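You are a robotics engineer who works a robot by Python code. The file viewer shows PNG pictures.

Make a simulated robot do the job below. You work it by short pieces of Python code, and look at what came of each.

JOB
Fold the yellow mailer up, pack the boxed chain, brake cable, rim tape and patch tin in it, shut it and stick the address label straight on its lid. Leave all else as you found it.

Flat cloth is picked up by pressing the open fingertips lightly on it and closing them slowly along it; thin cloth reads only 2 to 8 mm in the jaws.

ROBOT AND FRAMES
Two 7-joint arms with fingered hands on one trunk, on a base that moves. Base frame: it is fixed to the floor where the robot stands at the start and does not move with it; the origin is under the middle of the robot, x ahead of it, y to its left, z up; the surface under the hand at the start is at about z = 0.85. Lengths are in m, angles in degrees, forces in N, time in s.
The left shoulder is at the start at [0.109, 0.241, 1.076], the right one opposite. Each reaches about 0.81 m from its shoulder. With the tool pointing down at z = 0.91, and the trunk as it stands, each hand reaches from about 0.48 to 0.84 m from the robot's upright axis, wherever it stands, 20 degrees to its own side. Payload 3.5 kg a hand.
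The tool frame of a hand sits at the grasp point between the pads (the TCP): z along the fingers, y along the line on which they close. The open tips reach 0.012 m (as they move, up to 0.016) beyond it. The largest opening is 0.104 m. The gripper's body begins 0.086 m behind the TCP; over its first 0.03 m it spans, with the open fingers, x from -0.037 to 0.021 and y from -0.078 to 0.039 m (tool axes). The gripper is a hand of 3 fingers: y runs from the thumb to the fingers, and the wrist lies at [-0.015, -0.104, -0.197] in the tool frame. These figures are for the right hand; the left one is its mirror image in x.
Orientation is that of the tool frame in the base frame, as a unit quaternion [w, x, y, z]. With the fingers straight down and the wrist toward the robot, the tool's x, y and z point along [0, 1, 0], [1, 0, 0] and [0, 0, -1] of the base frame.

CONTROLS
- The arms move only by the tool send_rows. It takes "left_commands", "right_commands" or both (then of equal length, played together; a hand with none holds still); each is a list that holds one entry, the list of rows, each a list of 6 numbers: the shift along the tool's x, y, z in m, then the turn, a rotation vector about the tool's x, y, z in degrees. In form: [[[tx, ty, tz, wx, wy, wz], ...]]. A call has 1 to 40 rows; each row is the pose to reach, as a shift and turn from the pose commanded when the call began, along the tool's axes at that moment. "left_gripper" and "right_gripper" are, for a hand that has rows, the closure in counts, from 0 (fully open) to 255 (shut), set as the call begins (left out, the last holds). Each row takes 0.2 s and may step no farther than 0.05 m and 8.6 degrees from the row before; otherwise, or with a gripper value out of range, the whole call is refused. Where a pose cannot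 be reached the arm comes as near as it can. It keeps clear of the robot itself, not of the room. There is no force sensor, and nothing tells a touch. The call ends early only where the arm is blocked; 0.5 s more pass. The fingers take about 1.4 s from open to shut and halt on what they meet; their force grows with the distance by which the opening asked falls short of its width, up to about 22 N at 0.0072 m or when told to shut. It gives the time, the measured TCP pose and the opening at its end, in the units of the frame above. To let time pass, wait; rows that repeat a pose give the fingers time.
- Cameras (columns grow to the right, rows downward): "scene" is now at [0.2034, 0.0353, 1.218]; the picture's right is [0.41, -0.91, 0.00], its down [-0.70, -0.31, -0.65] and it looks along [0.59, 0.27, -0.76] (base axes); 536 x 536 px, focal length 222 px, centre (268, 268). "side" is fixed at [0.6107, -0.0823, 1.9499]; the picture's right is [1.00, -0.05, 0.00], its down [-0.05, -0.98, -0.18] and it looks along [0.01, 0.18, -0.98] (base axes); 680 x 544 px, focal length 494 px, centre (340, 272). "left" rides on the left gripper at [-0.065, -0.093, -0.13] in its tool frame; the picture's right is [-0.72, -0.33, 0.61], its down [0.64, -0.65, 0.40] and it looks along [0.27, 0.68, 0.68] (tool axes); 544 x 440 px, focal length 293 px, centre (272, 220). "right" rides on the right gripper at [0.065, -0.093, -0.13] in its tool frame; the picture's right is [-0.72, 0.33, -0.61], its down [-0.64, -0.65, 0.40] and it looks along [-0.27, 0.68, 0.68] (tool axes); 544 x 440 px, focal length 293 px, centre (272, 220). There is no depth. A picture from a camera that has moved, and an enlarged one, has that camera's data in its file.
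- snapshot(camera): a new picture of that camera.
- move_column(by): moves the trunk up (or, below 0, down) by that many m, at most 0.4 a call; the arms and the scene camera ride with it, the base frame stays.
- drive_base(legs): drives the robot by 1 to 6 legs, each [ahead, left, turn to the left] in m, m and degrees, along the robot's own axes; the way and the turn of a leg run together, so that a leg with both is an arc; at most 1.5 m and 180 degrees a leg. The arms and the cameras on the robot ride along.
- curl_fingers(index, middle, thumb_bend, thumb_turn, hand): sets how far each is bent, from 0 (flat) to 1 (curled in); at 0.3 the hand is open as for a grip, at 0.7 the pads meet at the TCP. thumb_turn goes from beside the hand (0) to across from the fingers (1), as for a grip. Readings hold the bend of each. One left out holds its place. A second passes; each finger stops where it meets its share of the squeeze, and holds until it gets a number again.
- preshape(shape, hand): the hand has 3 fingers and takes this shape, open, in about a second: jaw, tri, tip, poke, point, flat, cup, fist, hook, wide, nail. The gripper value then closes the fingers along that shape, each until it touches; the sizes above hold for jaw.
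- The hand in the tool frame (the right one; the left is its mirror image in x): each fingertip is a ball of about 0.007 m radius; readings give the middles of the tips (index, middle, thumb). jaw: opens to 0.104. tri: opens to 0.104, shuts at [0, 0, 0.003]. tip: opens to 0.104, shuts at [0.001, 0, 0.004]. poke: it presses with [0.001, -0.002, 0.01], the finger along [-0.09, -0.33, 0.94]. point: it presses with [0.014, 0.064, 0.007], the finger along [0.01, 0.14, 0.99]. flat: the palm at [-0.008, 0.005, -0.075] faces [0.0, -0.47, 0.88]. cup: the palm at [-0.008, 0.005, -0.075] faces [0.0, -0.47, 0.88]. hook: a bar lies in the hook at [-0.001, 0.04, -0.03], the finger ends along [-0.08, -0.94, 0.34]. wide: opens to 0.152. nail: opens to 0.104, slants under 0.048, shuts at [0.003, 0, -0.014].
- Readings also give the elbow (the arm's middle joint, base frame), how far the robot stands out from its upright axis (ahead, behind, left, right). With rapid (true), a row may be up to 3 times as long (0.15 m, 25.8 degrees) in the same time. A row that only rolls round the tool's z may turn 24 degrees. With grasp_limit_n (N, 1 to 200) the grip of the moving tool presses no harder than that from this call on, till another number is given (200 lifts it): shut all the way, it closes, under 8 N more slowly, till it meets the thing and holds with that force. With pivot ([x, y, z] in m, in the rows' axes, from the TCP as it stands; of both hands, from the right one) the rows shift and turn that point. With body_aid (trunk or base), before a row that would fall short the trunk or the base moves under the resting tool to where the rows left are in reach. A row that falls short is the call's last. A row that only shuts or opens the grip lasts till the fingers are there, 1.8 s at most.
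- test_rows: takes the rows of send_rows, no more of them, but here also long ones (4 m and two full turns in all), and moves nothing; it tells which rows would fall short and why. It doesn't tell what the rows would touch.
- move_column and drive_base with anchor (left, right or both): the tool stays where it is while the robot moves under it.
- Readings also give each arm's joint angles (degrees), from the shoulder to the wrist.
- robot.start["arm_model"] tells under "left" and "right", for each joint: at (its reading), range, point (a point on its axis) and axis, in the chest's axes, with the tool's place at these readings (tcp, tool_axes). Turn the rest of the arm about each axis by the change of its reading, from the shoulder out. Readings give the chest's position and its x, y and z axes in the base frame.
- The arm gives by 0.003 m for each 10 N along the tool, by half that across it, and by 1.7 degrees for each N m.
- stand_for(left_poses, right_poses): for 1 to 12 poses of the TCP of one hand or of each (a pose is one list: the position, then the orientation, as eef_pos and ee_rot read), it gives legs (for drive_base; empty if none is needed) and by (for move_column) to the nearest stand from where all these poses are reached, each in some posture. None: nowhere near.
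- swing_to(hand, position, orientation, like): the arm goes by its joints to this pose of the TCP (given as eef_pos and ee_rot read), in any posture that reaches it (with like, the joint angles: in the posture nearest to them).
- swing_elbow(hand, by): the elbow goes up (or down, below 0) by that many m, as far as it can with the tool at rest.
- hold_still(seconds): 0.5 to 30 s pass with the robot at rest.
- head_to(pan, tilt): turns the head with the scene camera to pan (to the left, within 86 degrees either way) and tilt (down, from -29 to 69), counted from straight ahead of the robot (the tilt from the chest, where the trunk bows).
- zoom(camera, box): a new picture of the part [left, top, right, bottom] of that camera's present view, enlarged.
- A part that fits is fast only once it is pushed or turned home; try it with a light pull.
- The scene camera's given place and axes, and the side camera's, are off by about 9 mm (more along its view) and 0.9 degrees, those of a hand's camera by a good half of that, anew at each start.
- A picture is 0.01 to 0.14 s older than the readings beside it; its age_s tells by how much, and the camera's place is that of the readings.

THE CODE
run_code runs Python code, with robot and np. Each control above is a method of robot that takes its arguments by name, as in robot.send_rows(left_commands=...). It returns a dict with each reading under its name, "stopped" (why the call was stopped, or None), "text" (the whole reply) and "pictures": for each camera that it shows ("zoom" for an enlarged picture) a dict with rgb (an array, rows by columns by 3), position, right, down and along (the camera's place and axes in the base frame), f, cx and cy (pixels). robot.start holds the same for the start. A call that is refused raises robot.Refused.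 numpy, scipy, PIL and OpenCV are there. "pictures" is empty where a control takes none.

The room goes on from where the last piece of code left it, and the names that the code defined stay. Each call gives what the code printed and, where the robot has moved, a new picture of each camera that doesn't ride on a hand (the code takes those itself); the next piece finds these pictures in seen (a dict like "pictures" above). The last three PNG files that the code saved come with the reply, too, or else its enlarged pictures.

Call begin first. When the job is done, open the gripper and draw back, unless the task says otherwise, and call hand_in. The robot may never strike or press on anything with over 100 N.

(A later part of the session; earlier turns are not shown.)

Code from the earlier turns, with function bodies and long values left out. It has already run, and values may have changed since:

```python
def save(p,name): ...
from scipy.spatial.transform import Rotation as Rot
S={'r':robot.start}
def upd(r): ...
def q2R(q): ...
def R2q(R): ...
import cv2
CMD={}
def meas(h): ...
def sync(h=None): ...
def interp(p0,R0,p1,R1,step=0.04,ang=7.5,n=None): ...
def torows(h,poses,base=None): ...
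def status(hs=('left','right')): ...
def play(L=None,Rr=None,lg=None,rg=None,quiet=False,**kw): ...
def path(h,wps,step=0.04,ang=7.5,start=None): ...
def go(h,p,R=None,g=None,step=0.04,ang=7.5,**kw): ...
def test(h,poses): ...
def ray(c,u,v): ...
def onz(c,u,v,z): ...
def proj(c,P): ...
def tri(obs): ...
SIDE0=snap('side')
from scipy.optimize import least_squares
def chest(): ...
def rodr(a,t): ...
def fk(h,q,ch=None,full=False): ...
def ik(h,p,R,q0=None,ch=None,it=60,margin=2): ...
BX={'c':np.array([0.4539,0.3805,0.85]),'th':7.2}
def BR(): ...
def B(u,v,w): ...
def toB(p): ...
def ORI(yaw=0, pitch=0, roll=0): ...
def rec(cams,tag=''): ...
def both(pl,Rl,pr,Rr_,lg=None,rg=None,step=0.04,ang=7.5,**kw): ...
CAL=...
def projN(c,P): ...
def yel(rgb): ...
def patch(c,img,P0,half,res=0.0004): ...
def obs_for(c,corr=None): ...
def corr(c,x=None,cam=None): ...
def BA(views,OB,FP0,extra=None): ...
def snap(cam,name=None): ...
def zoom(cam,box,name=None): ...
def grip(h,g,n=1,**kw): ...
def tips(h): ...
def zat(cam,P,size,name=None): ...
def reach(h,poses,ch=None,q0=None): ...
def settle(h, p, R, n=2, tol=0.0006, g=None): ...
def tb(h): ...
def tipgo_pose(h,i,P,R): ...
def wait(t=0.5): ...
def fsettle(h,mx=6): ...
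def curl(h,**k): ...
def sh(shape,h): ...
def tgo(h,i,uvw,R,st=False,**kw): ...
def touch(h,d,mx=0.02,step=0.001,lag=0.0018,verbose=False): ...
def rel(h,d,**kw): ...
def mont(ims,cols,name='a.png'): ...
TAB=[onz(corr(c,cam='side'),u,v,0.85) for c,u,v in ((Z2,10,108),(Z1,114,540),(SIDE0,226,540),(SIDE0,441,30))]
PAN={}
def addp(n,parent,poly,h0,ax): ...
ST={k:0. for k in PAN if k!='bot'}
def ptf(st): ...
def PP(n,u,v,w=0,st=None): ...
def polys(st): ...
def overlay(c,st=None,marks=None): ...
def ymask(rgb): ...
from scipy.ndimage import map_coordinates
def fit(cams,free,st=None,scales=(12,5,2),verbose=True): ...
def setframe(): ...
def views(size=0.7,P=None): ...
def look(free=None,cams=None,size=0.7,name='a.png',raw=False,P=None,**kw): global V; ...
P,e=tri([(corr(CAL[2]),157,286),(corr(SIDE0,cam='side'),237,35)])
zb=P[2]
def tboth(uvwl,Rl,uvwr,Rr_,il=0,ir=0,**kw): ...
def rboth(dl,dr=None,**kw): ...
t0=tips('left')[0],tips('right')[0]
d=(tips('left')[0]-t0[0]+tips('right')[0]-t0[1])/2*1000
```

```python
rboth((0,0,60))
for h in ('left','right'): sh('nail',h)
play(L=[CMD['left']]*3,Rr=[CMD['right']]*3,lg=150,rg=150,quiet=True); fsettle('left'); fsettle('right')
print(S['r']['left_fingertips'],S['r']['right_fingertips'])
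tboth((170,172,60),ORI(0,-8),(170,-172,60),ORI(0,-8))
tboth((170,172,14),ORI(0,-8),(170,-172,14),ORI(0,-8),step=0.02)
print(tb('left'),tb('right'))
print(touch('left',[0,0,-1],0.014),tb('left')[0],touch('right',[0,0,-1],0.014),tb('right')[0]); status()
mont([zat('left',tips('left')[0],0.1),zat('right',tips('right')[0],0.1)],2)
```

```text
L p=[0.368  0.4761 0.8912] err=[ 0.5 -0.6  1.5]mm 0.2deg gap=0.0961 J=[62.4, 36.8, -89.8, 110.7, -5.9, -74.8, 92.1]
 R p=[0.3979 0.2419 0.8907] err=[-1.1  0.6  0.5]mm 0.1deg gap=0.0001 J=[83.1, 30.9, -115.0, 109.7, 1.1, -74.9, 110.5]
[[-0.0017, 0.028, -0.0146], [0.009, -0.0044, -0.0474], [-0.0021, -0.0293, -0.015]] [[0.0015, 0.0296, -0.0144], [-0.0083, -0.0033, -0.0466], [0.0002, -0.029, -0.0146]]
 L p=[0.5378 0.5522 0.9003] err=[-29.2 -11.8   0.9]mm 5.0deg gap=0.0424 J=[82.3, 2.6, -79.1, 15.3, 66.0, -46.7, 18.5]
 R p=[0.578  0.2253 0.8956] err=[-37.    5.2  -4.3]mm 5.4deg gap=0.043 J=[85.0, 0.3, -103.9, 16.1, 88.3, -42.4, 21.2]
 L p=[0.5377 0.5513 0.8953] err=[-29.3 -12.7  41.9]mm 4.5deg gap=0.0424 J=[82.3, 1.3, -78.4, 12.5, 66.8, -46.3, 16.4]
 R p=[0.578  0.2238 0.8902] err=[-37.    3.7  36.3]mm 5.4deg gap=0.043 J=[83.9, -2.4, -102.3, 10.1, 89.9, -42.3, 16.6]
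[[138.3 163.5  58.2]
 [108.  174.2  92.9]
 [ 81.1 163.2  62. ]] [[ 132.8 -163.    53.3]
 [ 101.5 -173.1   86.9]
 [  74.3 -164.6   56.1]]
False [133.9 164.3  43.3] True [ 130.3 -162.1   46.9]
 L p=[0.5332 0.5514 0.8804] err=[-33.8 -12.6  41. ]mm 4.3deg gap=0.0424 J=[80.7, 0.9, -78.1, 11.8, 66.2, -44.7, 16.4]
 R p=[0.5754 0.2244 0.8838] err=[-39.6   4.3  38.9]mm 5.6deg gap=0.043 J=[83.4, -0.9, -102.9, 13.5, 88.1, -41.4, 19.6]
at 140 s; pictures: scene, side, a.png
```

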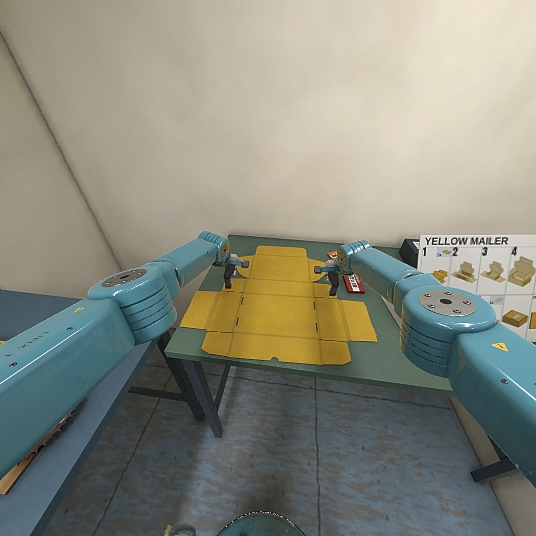

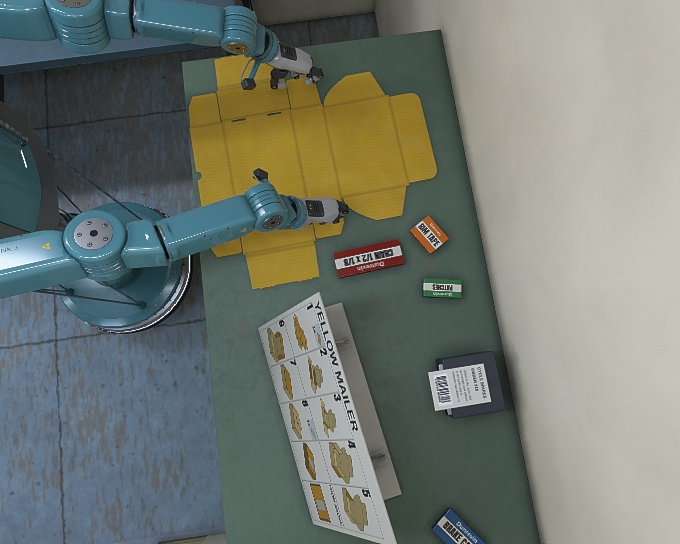

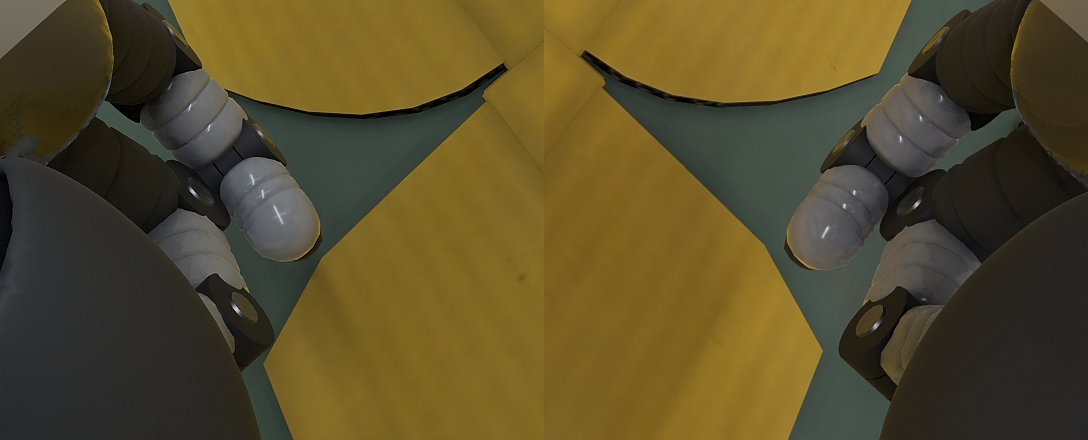

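```python
print(S['r']['text'][:400]); print([k for k in S['r'].keys() if k not in robot.start])
sync()
class Short(Exception): pass
def play(L=None,Rr=None,lg=None,rg=None,quiet=False,check=True,**kw):
    n=max(len(L) if L else 0,len(Rr) if Rr else 0)
    if L: L=list(L)+[L[-1]]*(n-len(L))
    if Rr: Rr=list(Rr)+[Rr[-1]]*(n-len(Rr))
    for i in range(0,n,40):
        a={}
        if L: a['left_commands']=[torows('left',L[i:i+40])]
        if Rr: a['right_commands']=[torows('right',Rr[i:i+40])]
        if check:
            t=robot.test_rows(**a)['text']
            if not t.startswith('every row is in reach') : raise Short(t)
        a.update(kw)
        if L and lg is not None: a['left_gripper']=int(lg)
        if Rr and rg is not None: a['right_gripper']=int(rg)
        r=upd(robot.send_rows(**a))
        if L: CMD['left']=L[i:i+40][-1]
        if Rr: CMD['right']=Rr[i:i+40][-1]
        big=[h for h,x in (('left',L),('right',Rr)) if x and np.linalg.norm(meas(h)[0]-CMD[h][0])>0.012]
        if r['stopped'] or big:
            print('STOPPED:',r['stopped'],r['text'][:200]); status()
            if L: sync('left')
            if Rr: sync('right')
            raise Short('stopped')
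    if not quiet: status([h for h,x in (('left',L),('right',Rr)) if x])
    return r
print(robot.test_rows(left_commands=[[[0,0,0,0,0,0]]],right_commands=[[[0,0,0,0,0,0]]])['text']); print(tips('left'),tips('right'))
```

```text
time_s: 139.8
left_eef_pos: [0.5332, 0.5514, 0.8804]
left_ee_rot: [-0.021, 0.655, 0.755, -0.024]
left_finger_gap: 0.0424
left_shape: nail
left_bend: [0.63, 0.93, 0.41, 1.0]
left_fingertips: [[-0.0017, 0.028, -0.0146], [0.009, -0.0044, -0.0474], [-0.0021, -0.0293, -0.015]]
left_joint angles: [80.7, 0.9, -78.1, 11.8, 66.2, -44.7, 16.4]
left_elbow: [0.1706, 0.5395, 1.1524]
right_eef_pos: [0.5754, 0.2
["right joints allow a turn about the tool's z of"]
every row is in reach
left fingertips at the last pose, as now bent (base frame): [[0.564, 0.554, 0.893], [0.533, 0.56, 0.928], [0.508, 0.546, 0.898]]
right fingertips at the last pose, as now bent (base frame): [[0.605, 0.229, 0.896], [0.576, 0.214, 0.93], [0.548, 0.221, 0.899]]
[[0.562  0.5538 0.8932]
 [0.5306 0.5601 0.928 ]
 [0.5055 0.5453 0.8972]] [[0.605  0.2303 0.8969]
 [0.5753 0.2159 0.9305]
 [0.5473 0.2204 0.8996]]
at 140 s; pictures: scene, side
```

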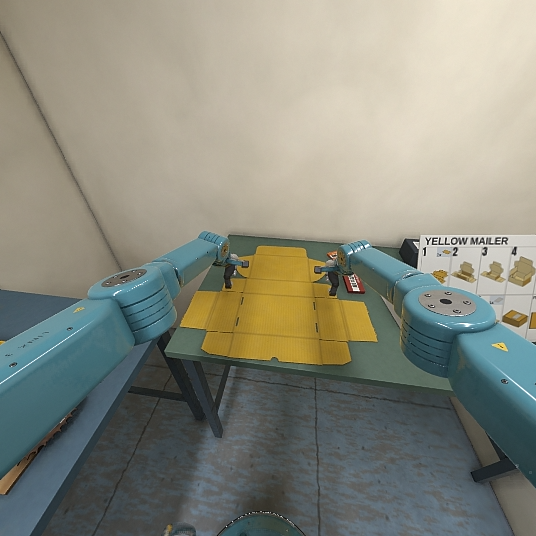

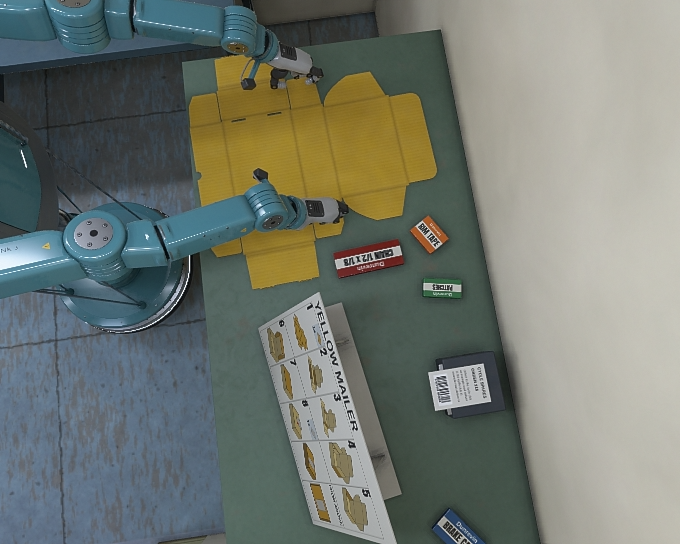

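```python
tboth((60,172,90),ORI(0,-8),(60,-172,90),ORI(0,-8))
def drive(legs,**kw):
    r=upd(robot.drive_base(legs=legs,**kw)); sync(); print('base',r['robot x, y, heading'],r['stopped'],'stands',r['stands out']); return r
def column(by,**kw):
    r=upd(robot.move_column(by=by,**kw)); sync(); print('chest',r['chest position'],r['stopped']); return r
drive([[0.10,0,0]])
tboth((170,172,50),ORI(0,-8),(170,-172,50),ORI(0,-8))
tboth((170,172,14),ORI(0,-8),(170,-172,14),ORI(0,-8),step=0.02)
print(tb('left'),tb('right'))
print(touch('left',[0,0,-1],0.014),tb('left')[0],touch('right',[0,0,-1],0.014),tb('right')[0]); status()
mont([zat('left',tips('left')[0],0.1),zat('right',tips('right')[0],0.1)],2)
```

```text
L p=[0.4602 0.5483 0.9304] err=[ 2.1 -0.   1. ]mm 0.6deg gap=0.0424 J=[86.8, 27.9, -90.9, 68.2, 62.0, -61.2, 48.8]
 R p=[0.5085 0.2054 0.9282] err=[ 2.4  0.9 -1.7]mm 0.6deg gap=0.043 J=[98.1, 21.6, -112.8, 64.6, 77.7, -50.8, 51.9]
base [-0.0499, 0.2935, 7.2] None stands [0.72, 0.24, 0.421, 0.403]
 L p=[0.5633 0.5646 0.8913] err=[-3.7  0.6  1.9]mm 0.4deg gap=0.0424 J=[82.7, 26.1, -90.7, 63.0, 61.0, -56.8, 47.0]
 R p=[0.6122 0.2202 0.894 ] err=[-2.8  0.1  4.1]mm 0.4deg gap=0.043 J=[93.2, 19.2, -112.7, 59.3, 75.9, -47.5, 51.2]
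 L p=[0.5655 0.5633 0.8556] err=[-1.5 -0.7  2.2]mm 0.3deg gap=0.0424 J=[79.0, 23.9, -90.8, 58.0, 59.5, -52.8, 46.0]
 R p=[0.6131 0.2206 0.8573] err=[-1.9  0.5  3.4]mm 0.3deg gap=0.043 J=[88.6, 17.1, -112.3, 54.2, 74.5, -44.4, 50.2]
[[168.4 171.6  16.2]
 [140.8 182.3  53.1]
 [111.7 171.1  24.5]] [[ 168.2 -171.3   17.4]
 [ 140.2 -180.9   53.9]
 [ 110.3 -172.4   25.9]]
True [167.2 171.4   8.2] True [ 165.1 -171.8    7. ]
 L p=[0.5641 0.5635 0.8481] err=[-2.9 -0.5  6.7]mm 0.5deg gap=0.0428 J=[77.9, 23.4, -90.8, 57.3, 58.4, -51.6, 46.4]
 R p=[0.6119 0.2201 0.8454] err=[-3.1 -0.   4.5]mm 0.6deg gap=0.043 J=[87.0, 16.3, -112.1, 52.2, 73.6, -43.1, 50.0]
at 157 s; pictures: scene, side, a.png
```

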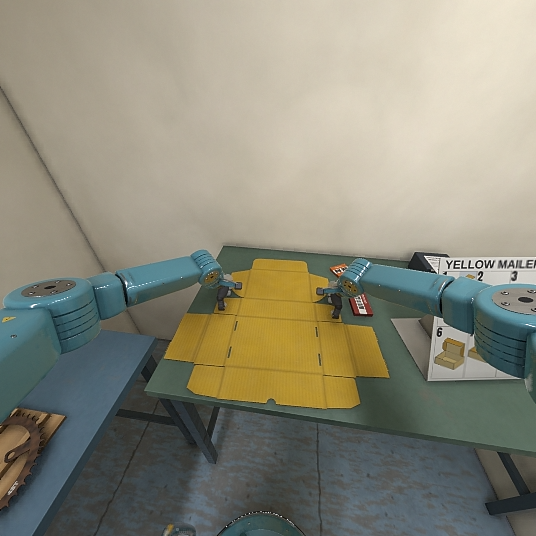

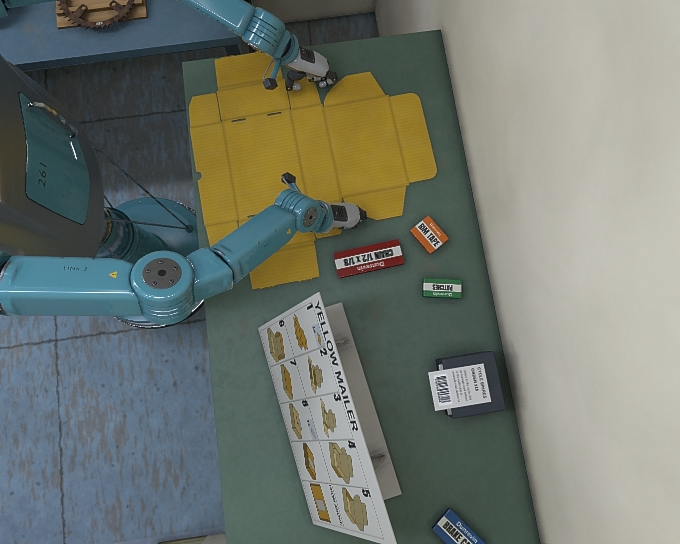

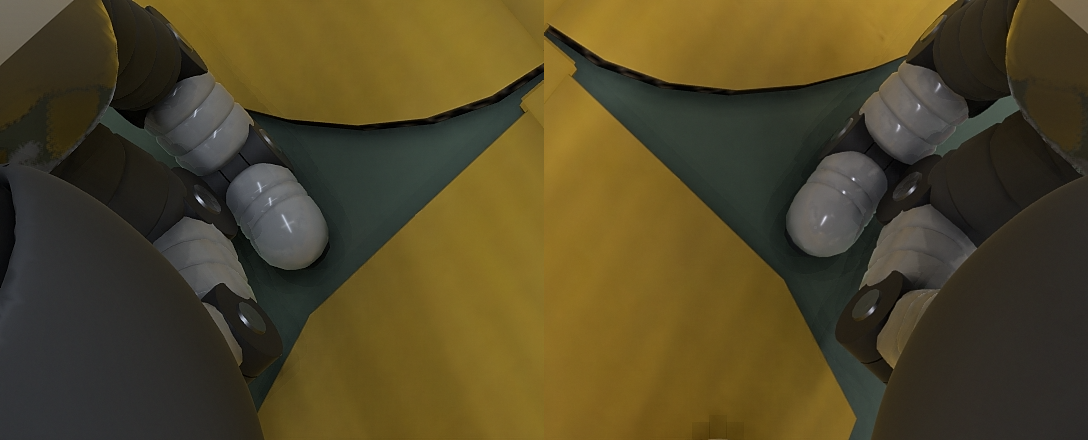

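```python
rboth((0,-8,2),(0,8,0.5),quiet=True)
rboth((-66,-2,0),(-68,-2,0),step=0.005); print(tb('left')[0],tb('right')[0])
d=BR()@[-60,0,0]; ST['x']+=d[0]; ST['y']+=d[1]
look(['x','y','th'],scales=(30,12,5,2)); setframe(); print(tb('left')[0],tb('right')[0])
```

```text
L p=[0.4985 0.5444 0.8472] err=[-4.6 -0.3  3.8]mm 0.4deg gap=0.0426 J=[78.0, 33.3, -94.7, 82.2, 49.3, -57.7, 63.9]
 R p=[0.5477 0.2187 0.8467] err=[0.9 2.3 5.3]mm 0.7deg gap=0.043 J=[92.6, 25.4, -118.8, 79.2, 59.1, -45.8, 73.8]
[ 98.7 162.8   6.6] [ 101.7 -163.9    6.7]
{'x': 394.6, 'y': 361.4, 'th': 8.5} inl 0.75
[158.9 164.2   6.6] [ 160.1 -162.5    6.7]
at 161 s; pictures: scene, side, a.png
```

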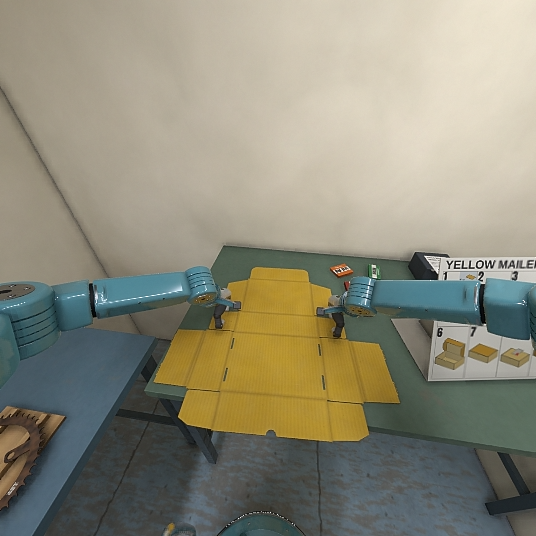

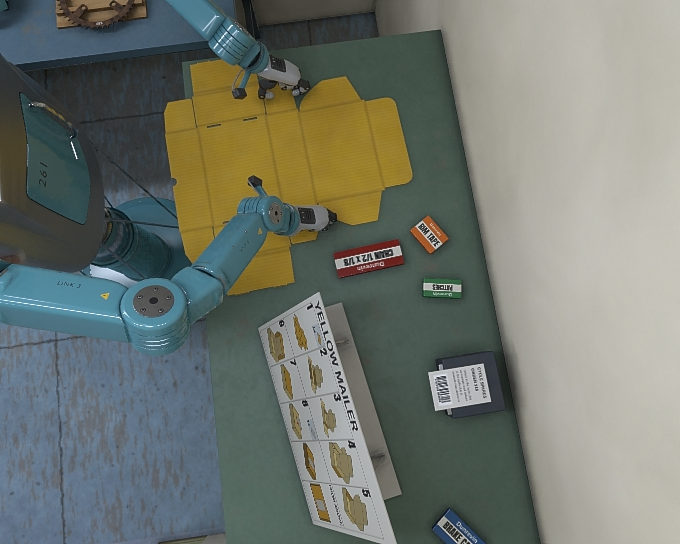

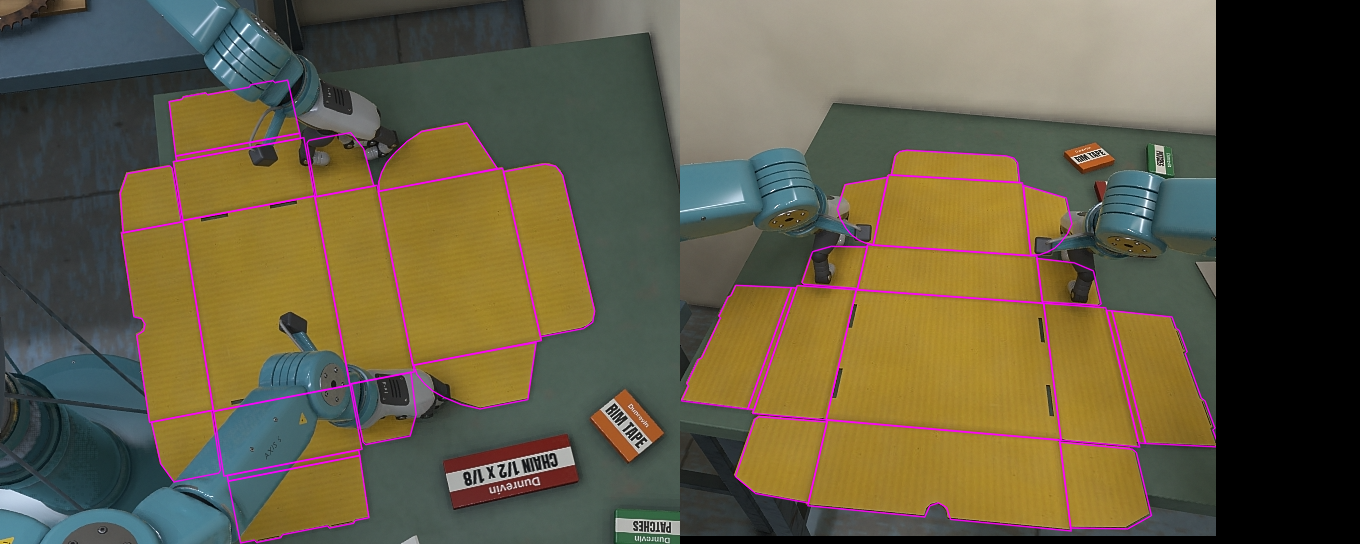

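```python
def tedge(v):
    a,b=toB(TAB[0]),toB(TAB[1]); return a[0]+(b[0]-a[0])*(v-a[1])/(b[1]-a[1])
print(tedge(163),tedge(-163))
dl=-45-tedge(163); dr=-45-tedge(-163); print(dl,dr)
rboth((-dl,10,0),(-dr,10,0),step=0.005)
d=BR()@[-(dl+dr)/2,0,0]; ST['x']+=d[0]; ST['y']+=d[1]; ST['th']=5.2
rboth((6,0,0),quiet=True); rboth((0,0,90))
drive([[-0.13,0,-2]])
look(['x','y','th'],scales=(30,12,5,2)); setframe(); print(tedge(163),tedge(-163))
```

```text
-103.39432701079144 -122.8921556778131
58.39432701079144 77.8921556778131
 L p=[0.4392 0.5443 0.8478] err=[-4.6 -1.6  4.4]mm 0.4deg gap=0.0429 J=[75.6, 41.5, -94.9, 98.8, 42.4, -62.5, 72.5]
 R p=[0.4681 0.2161 0.8466] err=[-0.2  1.4  5.2]mm 0.7deg gap=0.0432 J=[93.0, 32.0, -119.5, 100.7, 45.5, -55.0, 90.3]
 L p=[0.4453 0.5466 0.9373] err=[-4.5 -0.2  3.9]mm 0.3deg gap=0.0419 J=[85.1, 44.2, -91.3, 104.8, 52.9, -70.7, 68.5]
 R p=[0.4716 0.2157 0.9343] err=[-2.6  0.1  2.9]mm 0.3deg gap=0.0435 J=[103.4, 35.3, -115.9, 107.0, 57.8, -60.6, 83.6]
base [-0.1771, 0.2822, 5.2] None stands [0.597, 0.24, 0.493, 0.465]
{'x': 324.8, 'y': 368.4, 'th': 5.0} inl 0.75
-44.261542077917 -43.7951702067738
at 169 s; pictures: scene, side, a.png
```

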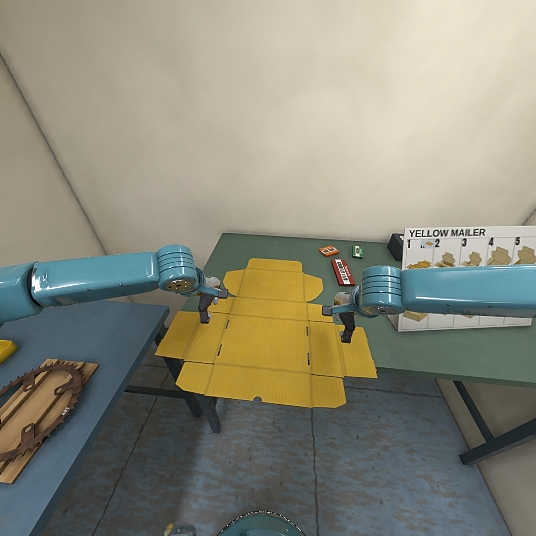

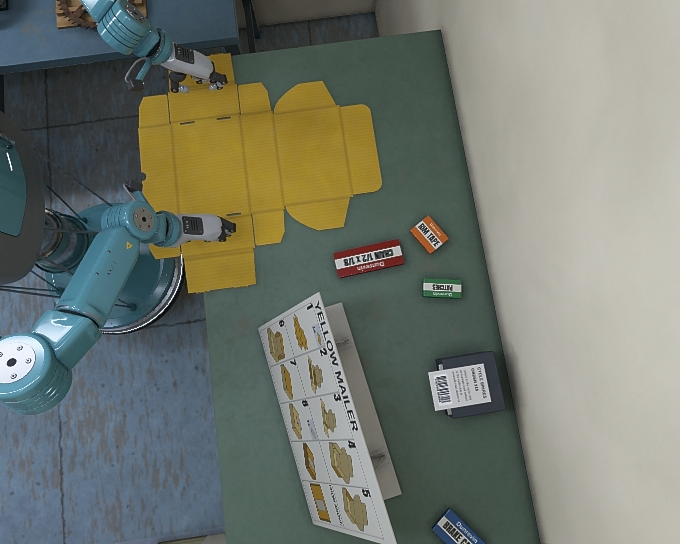

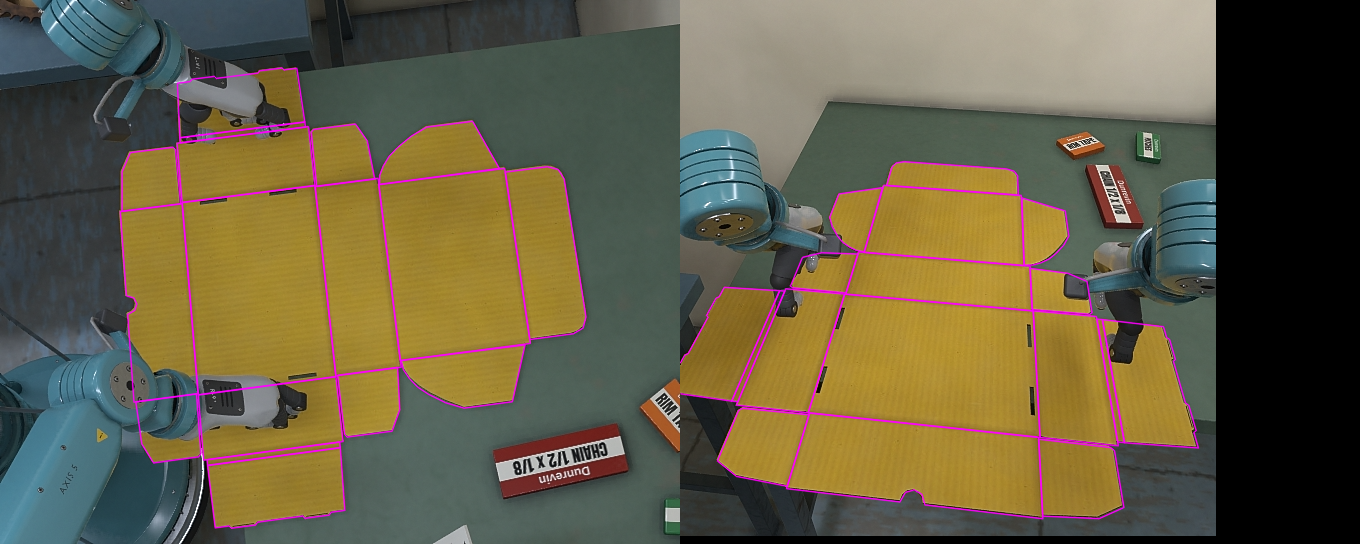

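```python
sh('jaw','left'); grip('left',0,2); fsettle('left')
curl('right',index=0.93)
go('left',B(10,35,80),ORI(-90)); go('left',B(10,35,20),step=0.02); touch('left',[0,0,-1],0.015); status(['left'])
RF=ORI(30,25)
def arcF(phi,r=66,d=9,v=-60):
    f=np.radians(phi); return (-83-r*np.cos(f)-d*np.sin(f),v,1.5+r*np.sin(f)-d*np.cos(f))
for w in [(-185,-75,80),(-185,-75,-16)]+[arcF(a) for a in (0,45,90,130)]:
    print(w,reach('right',[tipgo_pose('right',2,B(*w),RF)]))
tgo('right',2,(-100,-130,110),RF); tgo('right',2,(-185,-75,80),RF); tgo('right',2,(-185,-75,-5),RF,step=0.02)
mont([zat('left',tips('right')[2],0.2),zat('right',tips('right')[2],0.15),zat('scene',tips('right')[2],0.3),zat('side',tips('right')[2],0.3)],2)
```

```text
right [0.93, 0.93, 0.41, 1.0] [[0.0041, -0.0146, -0.0451], [-0.0083, -0.0033, -0.0466], [0.0002, -0.029, -0.0146]]
 L p=[0.3317 0.4046 0.9281] err=[-0.   0.5 -1.9]mm 0.4deg gap=0.0969 J=[80.7, 29.0, -84.5, 75.4, 106.7, -59.7, -53.5]
 L p=[0.3326 0.4037 0.868 ] err=[ 0.9 -0.4 -2. ]mm 0.1deg gap=0.0969 J=[74.1, 26.1, -84.3, 69.1, 104.8, -56.3, -59.4]
 L p=[0.3325 0.4033 0.8652] err=[ 0.8 -0.8  1.2]mm 0.3deg gap=0.0969 J=[73.6, 26.0, -84.1, 68.7, 104.9, -56.0, -60.0]
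(-185, -75, 80) (np.float64(0.0), array([  86.,   25., -126.,  140.,  -11.,  -86.,  106.]), array([-176., -391.,  310.]))
(-185, -75, -16) (np.float64(0.0), array([  72.,   24., -130.,  124.,  -24.,  -79.,  110.]), array([-199., -387.,  245.]))
(np.float64(-149.0), -60, np.float64(-7.5)) (np.float64(0.0), array([  75.,   23., -126.,  120.,  -19.,  -73.,  109.]), array([-190., -380.,  259.]))
(np.float64(-136.03300858899107), -60, np.float64(41.8050865276332)) (np.float64(0.0), array([  82.,   25., -124.,  126.,  -12.,  -74.,  107.]), array([-179., -387.,  295.]))
(np.float64(-92.0), -60, np.float64(67.5)) (np.float64(0.0), array([  87.,   27., -119.,  123.,   -5.,  -66.,  104.]), array([-176., -397.,  320.]))
(np.float64(-47.4704177487592), -60, np.float64(57.844021733031404)) (np.float64(0.0), array([  86.,   27., -117.,  113.,   -4.,  -57.,  102.]), array([-177., -396.,  316.]))
 R p=[0.2625 0.2484 0.958 ] err=[-0.7 -0.2 -1. ]mm 0.2deg gap=0.0192 J=[91.1, 44.6, -117.8, 134.3, -3.4, -59.8, 96.7]
 R p=[0.1771 0.2936 0.9298] err=[ 3.3 -2.4  0.8]mm 0.2deg gap=0.0192 J=[78.7, 30.1, -119.1, 139.9, -11.8, -83.2, 98.4]
 R p=[0.1778 0.2935 0.8445] err=[ 4.  -2.5  0.5]mm 0.3deg gap=0.0192 J=[69.7, 28.1, -125.3, 125.6, -24.2, -76.4, 104.9]
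at 186 s; pictures: scene, side, a.png
```

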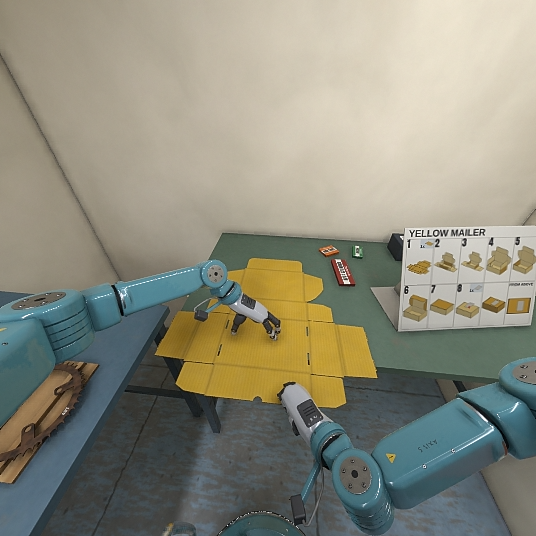

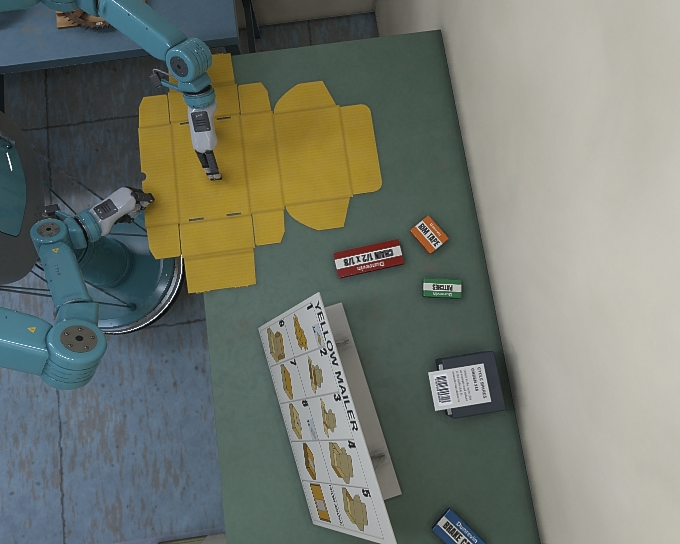

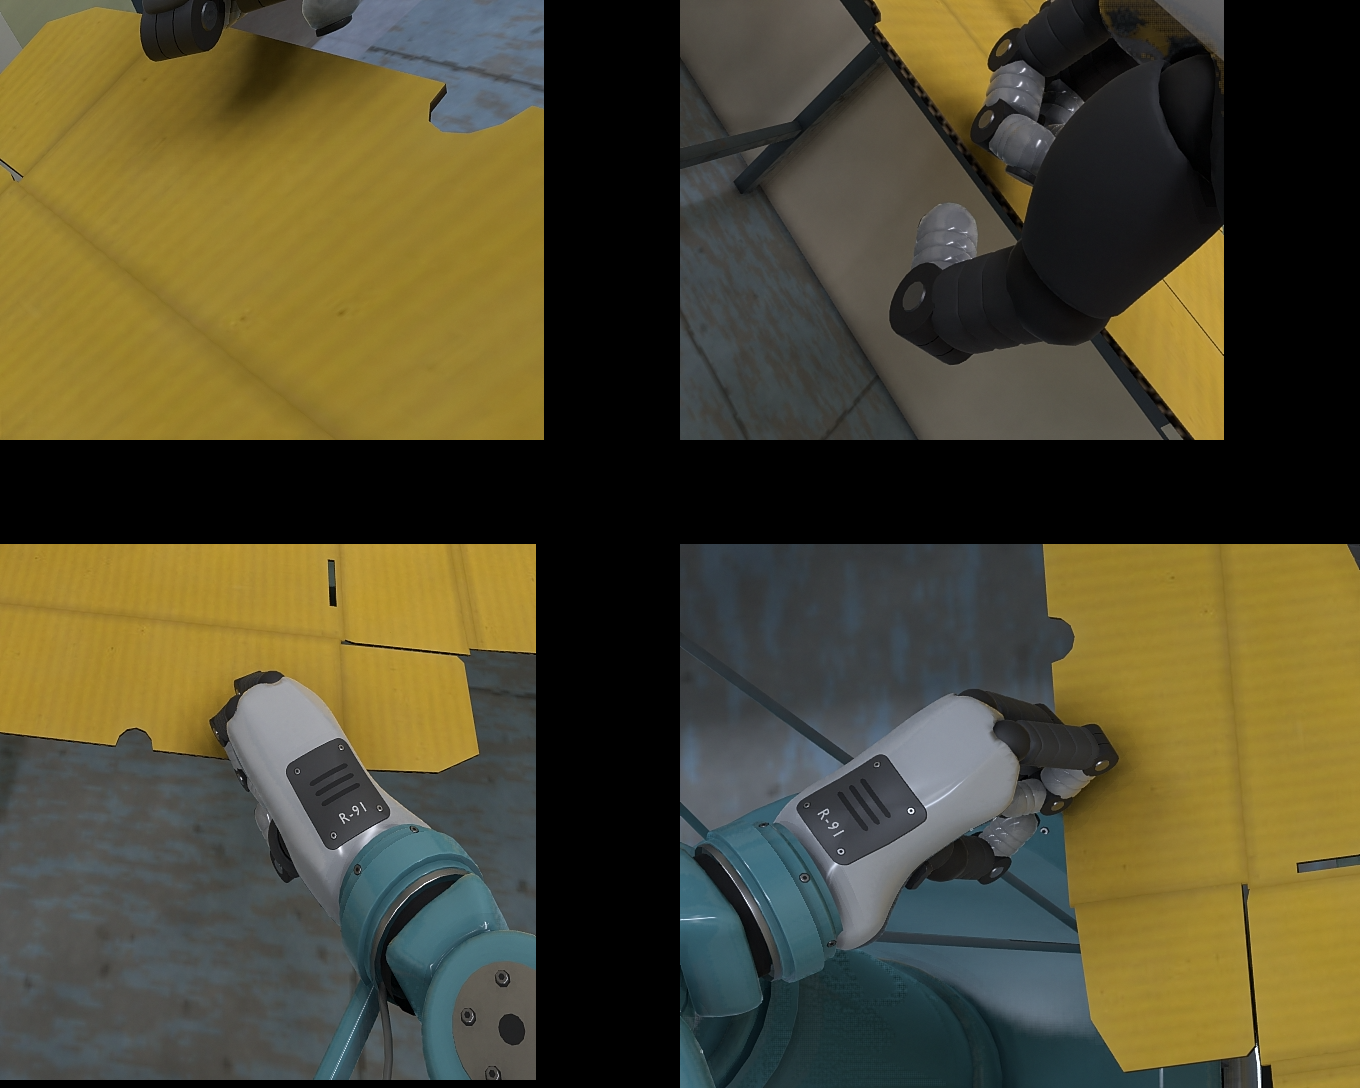

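```python
def tpath(h,i,wps,R,step=0.008):
    poses=[tipgo_pose(h,i,B(*w),R if not isinstance(R,list) else R[k]) for k,w in enumerate(wps)]
    return path(h,poses,step=step,ang=5)
def tplay(h,i,wps,R,step=0.008,**kw):
    P=tpath(h,i,wps,R,step); return play(L=P,**kw) if h=='left' else play(Rr=P,**kw)
tplay('right',2,[(-185,-75,-11),(-153,-60,-11)]+[arcF(a,r=68) for a in range(0,46,5)],RF)
print(tb('right')[2]); ST['F']=45
look(['x','y','th','F'],cams=['left','right'],size=0.6)
```

```text
R p=[0.2214 0.3126 0.8912] err=[ 1.6 -2.5 -1. ]mm 0.2deg gap=0.0207 J=[78.6, 27.4, -120.0, 126.2, -12.4, -72.4, 102.4]
[-138.2  -61.5   41.2]
{'x': 326.3, 'y': 368.3, 'th': 5.2, 'F': 33.9} inl 0.4
at 192 s; pictures: scene, side, a.png
```

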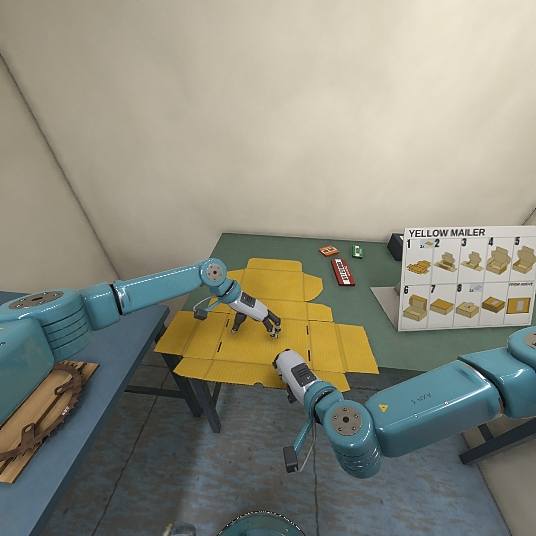

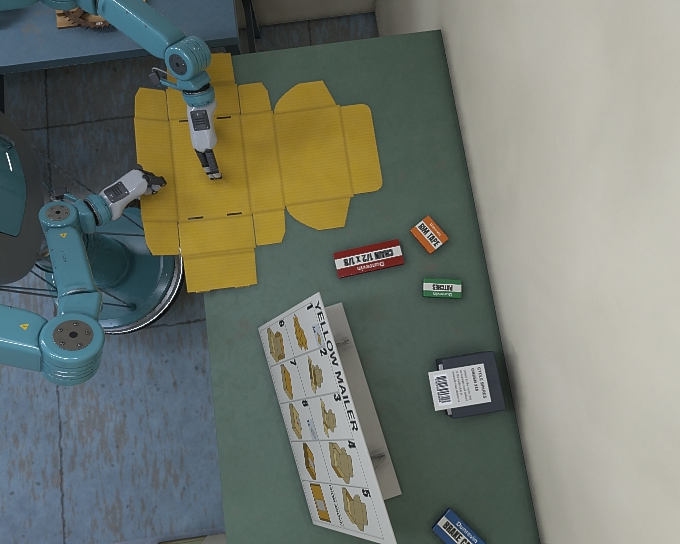

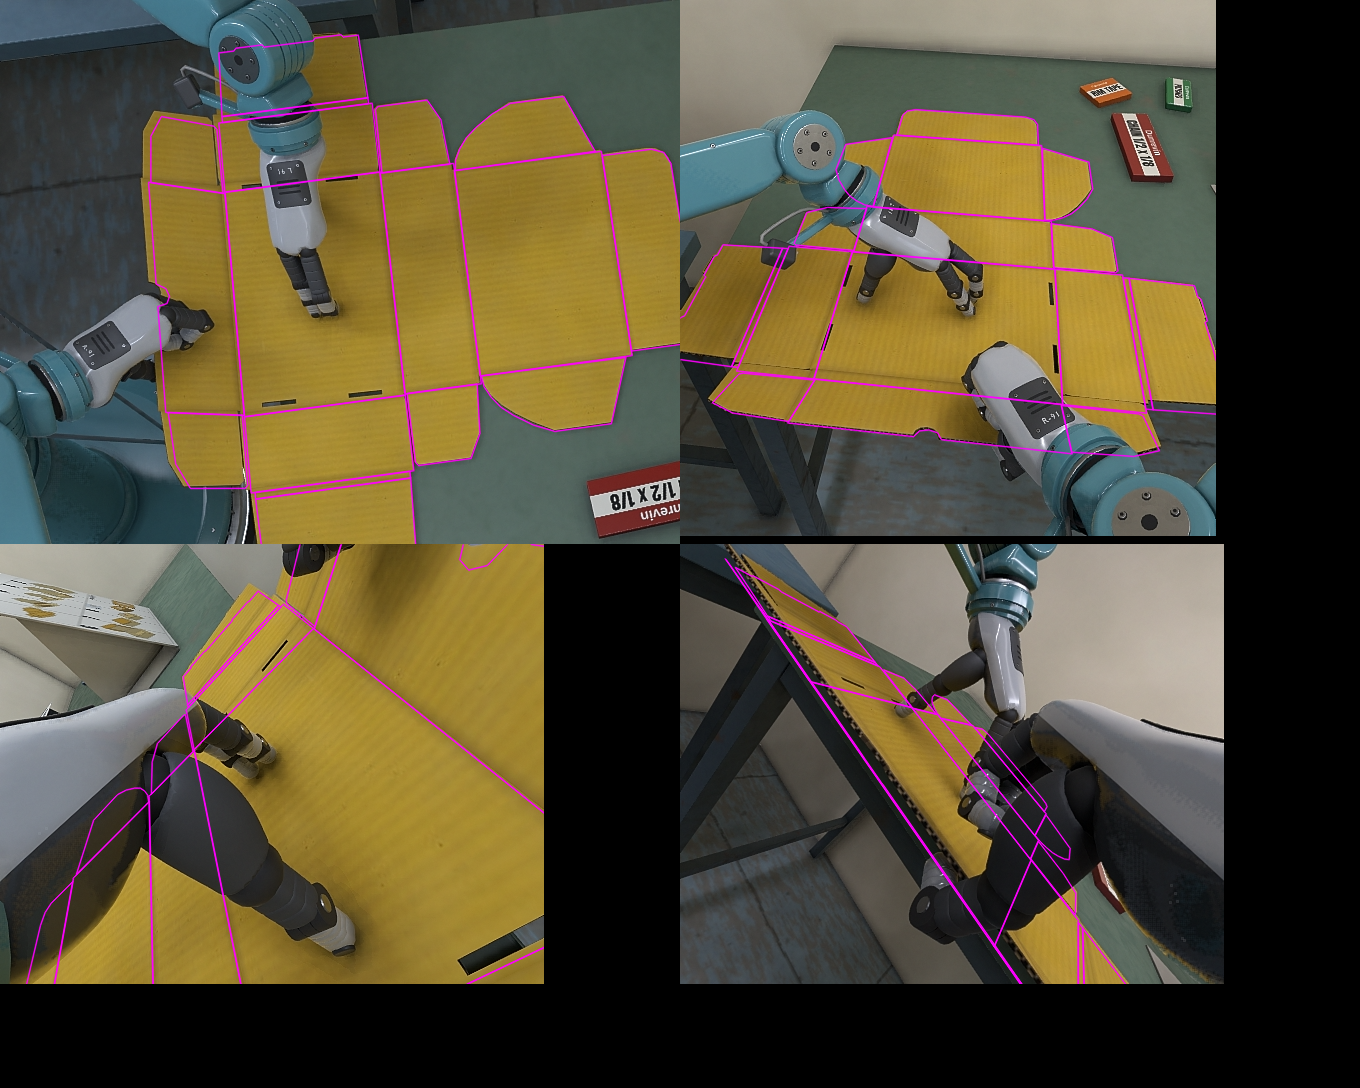

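```python
status(); print(tb('left'),S['r']['left_fingertips'],S['r']['right_fingertips'],S['r']['chest position'])
st=dict(ST); st.update(pit=4,z=858,K=4,F=28)
st=fit(V,['x','y','th','F','pit','z','K','rol'],st=st)
mont([overlay(v,st) for v in V],2)
zat('scene',B(-60,100,10),0.3,'b.png');
```

```text
L p=[0.3337 0.4028 0.869 ] err=[ 2.  -1.3  5. ]mm 1.2deg gap=0.103 J=[73.5, 26.4, -83.6, 69.1, 105.2, -55.7, -60.1]
 R p=[0.2214 0.3126 0.8912] err=[ 1.6 -2.5 -1. ]mm 0.2deg gap=0.0207 J=[78.6, 27.4, -120.0, 126.2, -12.4, -72.4, 102.4]
[[  6.3 -23.7  17. ]
 [ 25.  -25.2  16.6]
 [ 11.6  92.8  15.7]] [[-0.0058, 0.0571, 0.0031], [0.0128, 0.0587, 0.0037], [0.0, -0.0593, 0.0021]] [[0.0041, -0.0146, -0.0451], [-0.0083, -0.0033, -0.0466], [0.0023, -0.0306, -0.0142]] [-0.1429, 0.284, 1.2319]
{'x': 326.6, 'y': 368.1, 'th': 5.3, 'F': 23.8, 'pit': 5.3, 'z': 858.8, 'K': 5.1, 'rol': 0.1} inl 0.63
at 192 s; pictures: a.png, b.png
```

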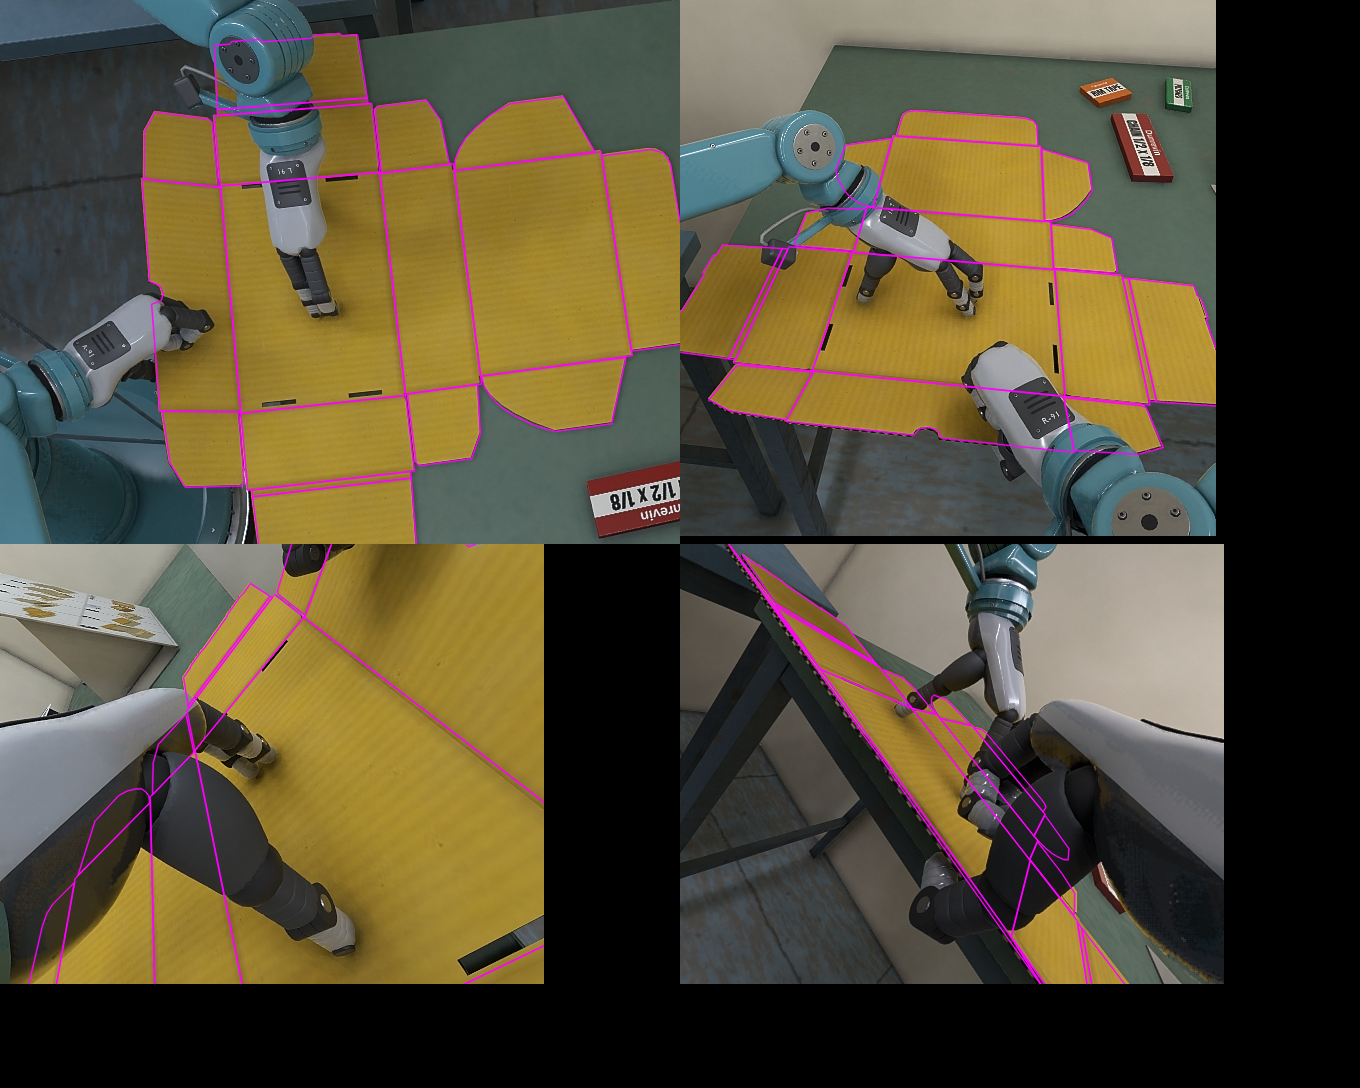

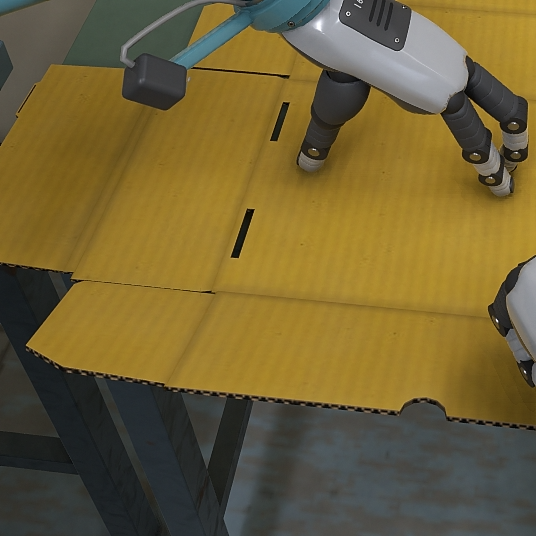

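```python
rel('left',(0,0,-4),step=0.002)
for a0,a1 in ((50,60),(65,75),(80,90)):
    tplay('right',2,[arcF(a,r=66) for a in range(a0,a1+1,5)],RF,quiet=True); status(); print(tb('right')[2],S['r']['right_fingertips'][2])
ST.update(F=85,pit=0,z=852,K=0)
look(['x','y','th','F'],cams=['left','right'],size=0.6)
```

```text
L p=[0.3348 0.4011 0.8683] err=[ 3.1 -3.   8.3]mm 1.3deg gap=0.0997 J=[73.2, 26.2, -83.4, 68.5, 105.3, -55.6, -60.6]
 L p=[0.3331 0.4027 0.8663] err=[ 1.4 -1.4  6.3]mm 1.7deg gap=0.0984 J=[73.0, 26.2, -83.3, 68.5, 105.4, -55.5, -60.9]
 R p=[0.2373 0.3138 0.9036] err=[ 1.6 -1.5 -0.6]mm 0.1deg gap=0.0208 J=[80.9, 28.4, -118.2, 125.7, -9.4, -69.7, 101.4]
[-122.3  -61.6   53.6] [0.0023, -0.0306, -0.0142]
 L p=[0.3335 0.403  0.8658] err=[ 1.8 -1.1  5.8]mm 1.3deg gap=0.1036 J=[73.1, 26.2, -83.5, 68.4, 105.3, -55.6, -60.7]
 R p=[0.2524 0.314  0.9113] err=[ 1.8 -2.6 -1.7]mm 0.1deg gap=0.0208 J=[83.6, 28.6, -117.9, 124.5, -6.9, -67.3, 101.5]
[-107.2  -62.8   61.3] [0.0023, -0.0306, -0.0142]
 L p=[0.3335 0.403  0.8647] err=[ 1.8 -1.1  4.7]mm 1.4deg gap=0.1036 J=[73.1, 26.1, -83.5, 68.3, 105.2, -55.5, -60.6]
 R p=[0.2698 0.3168 0.9178] err=[ 2.5 -1.2  0.2]mm 0.2deg gap=0.0209 J=[84.9, 29.0, -116.6, 122.3, -4.7, -64.1, 100.6]
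[-89.6 -61.5  67.8] [0.0023, -0.0306, -0.0142]
{'x': 328.8, 'y': 367.3, 'th': 5.9, 'F': 86.1} inl 0.56
at 196 s; pictures: scene, side, a.png
```

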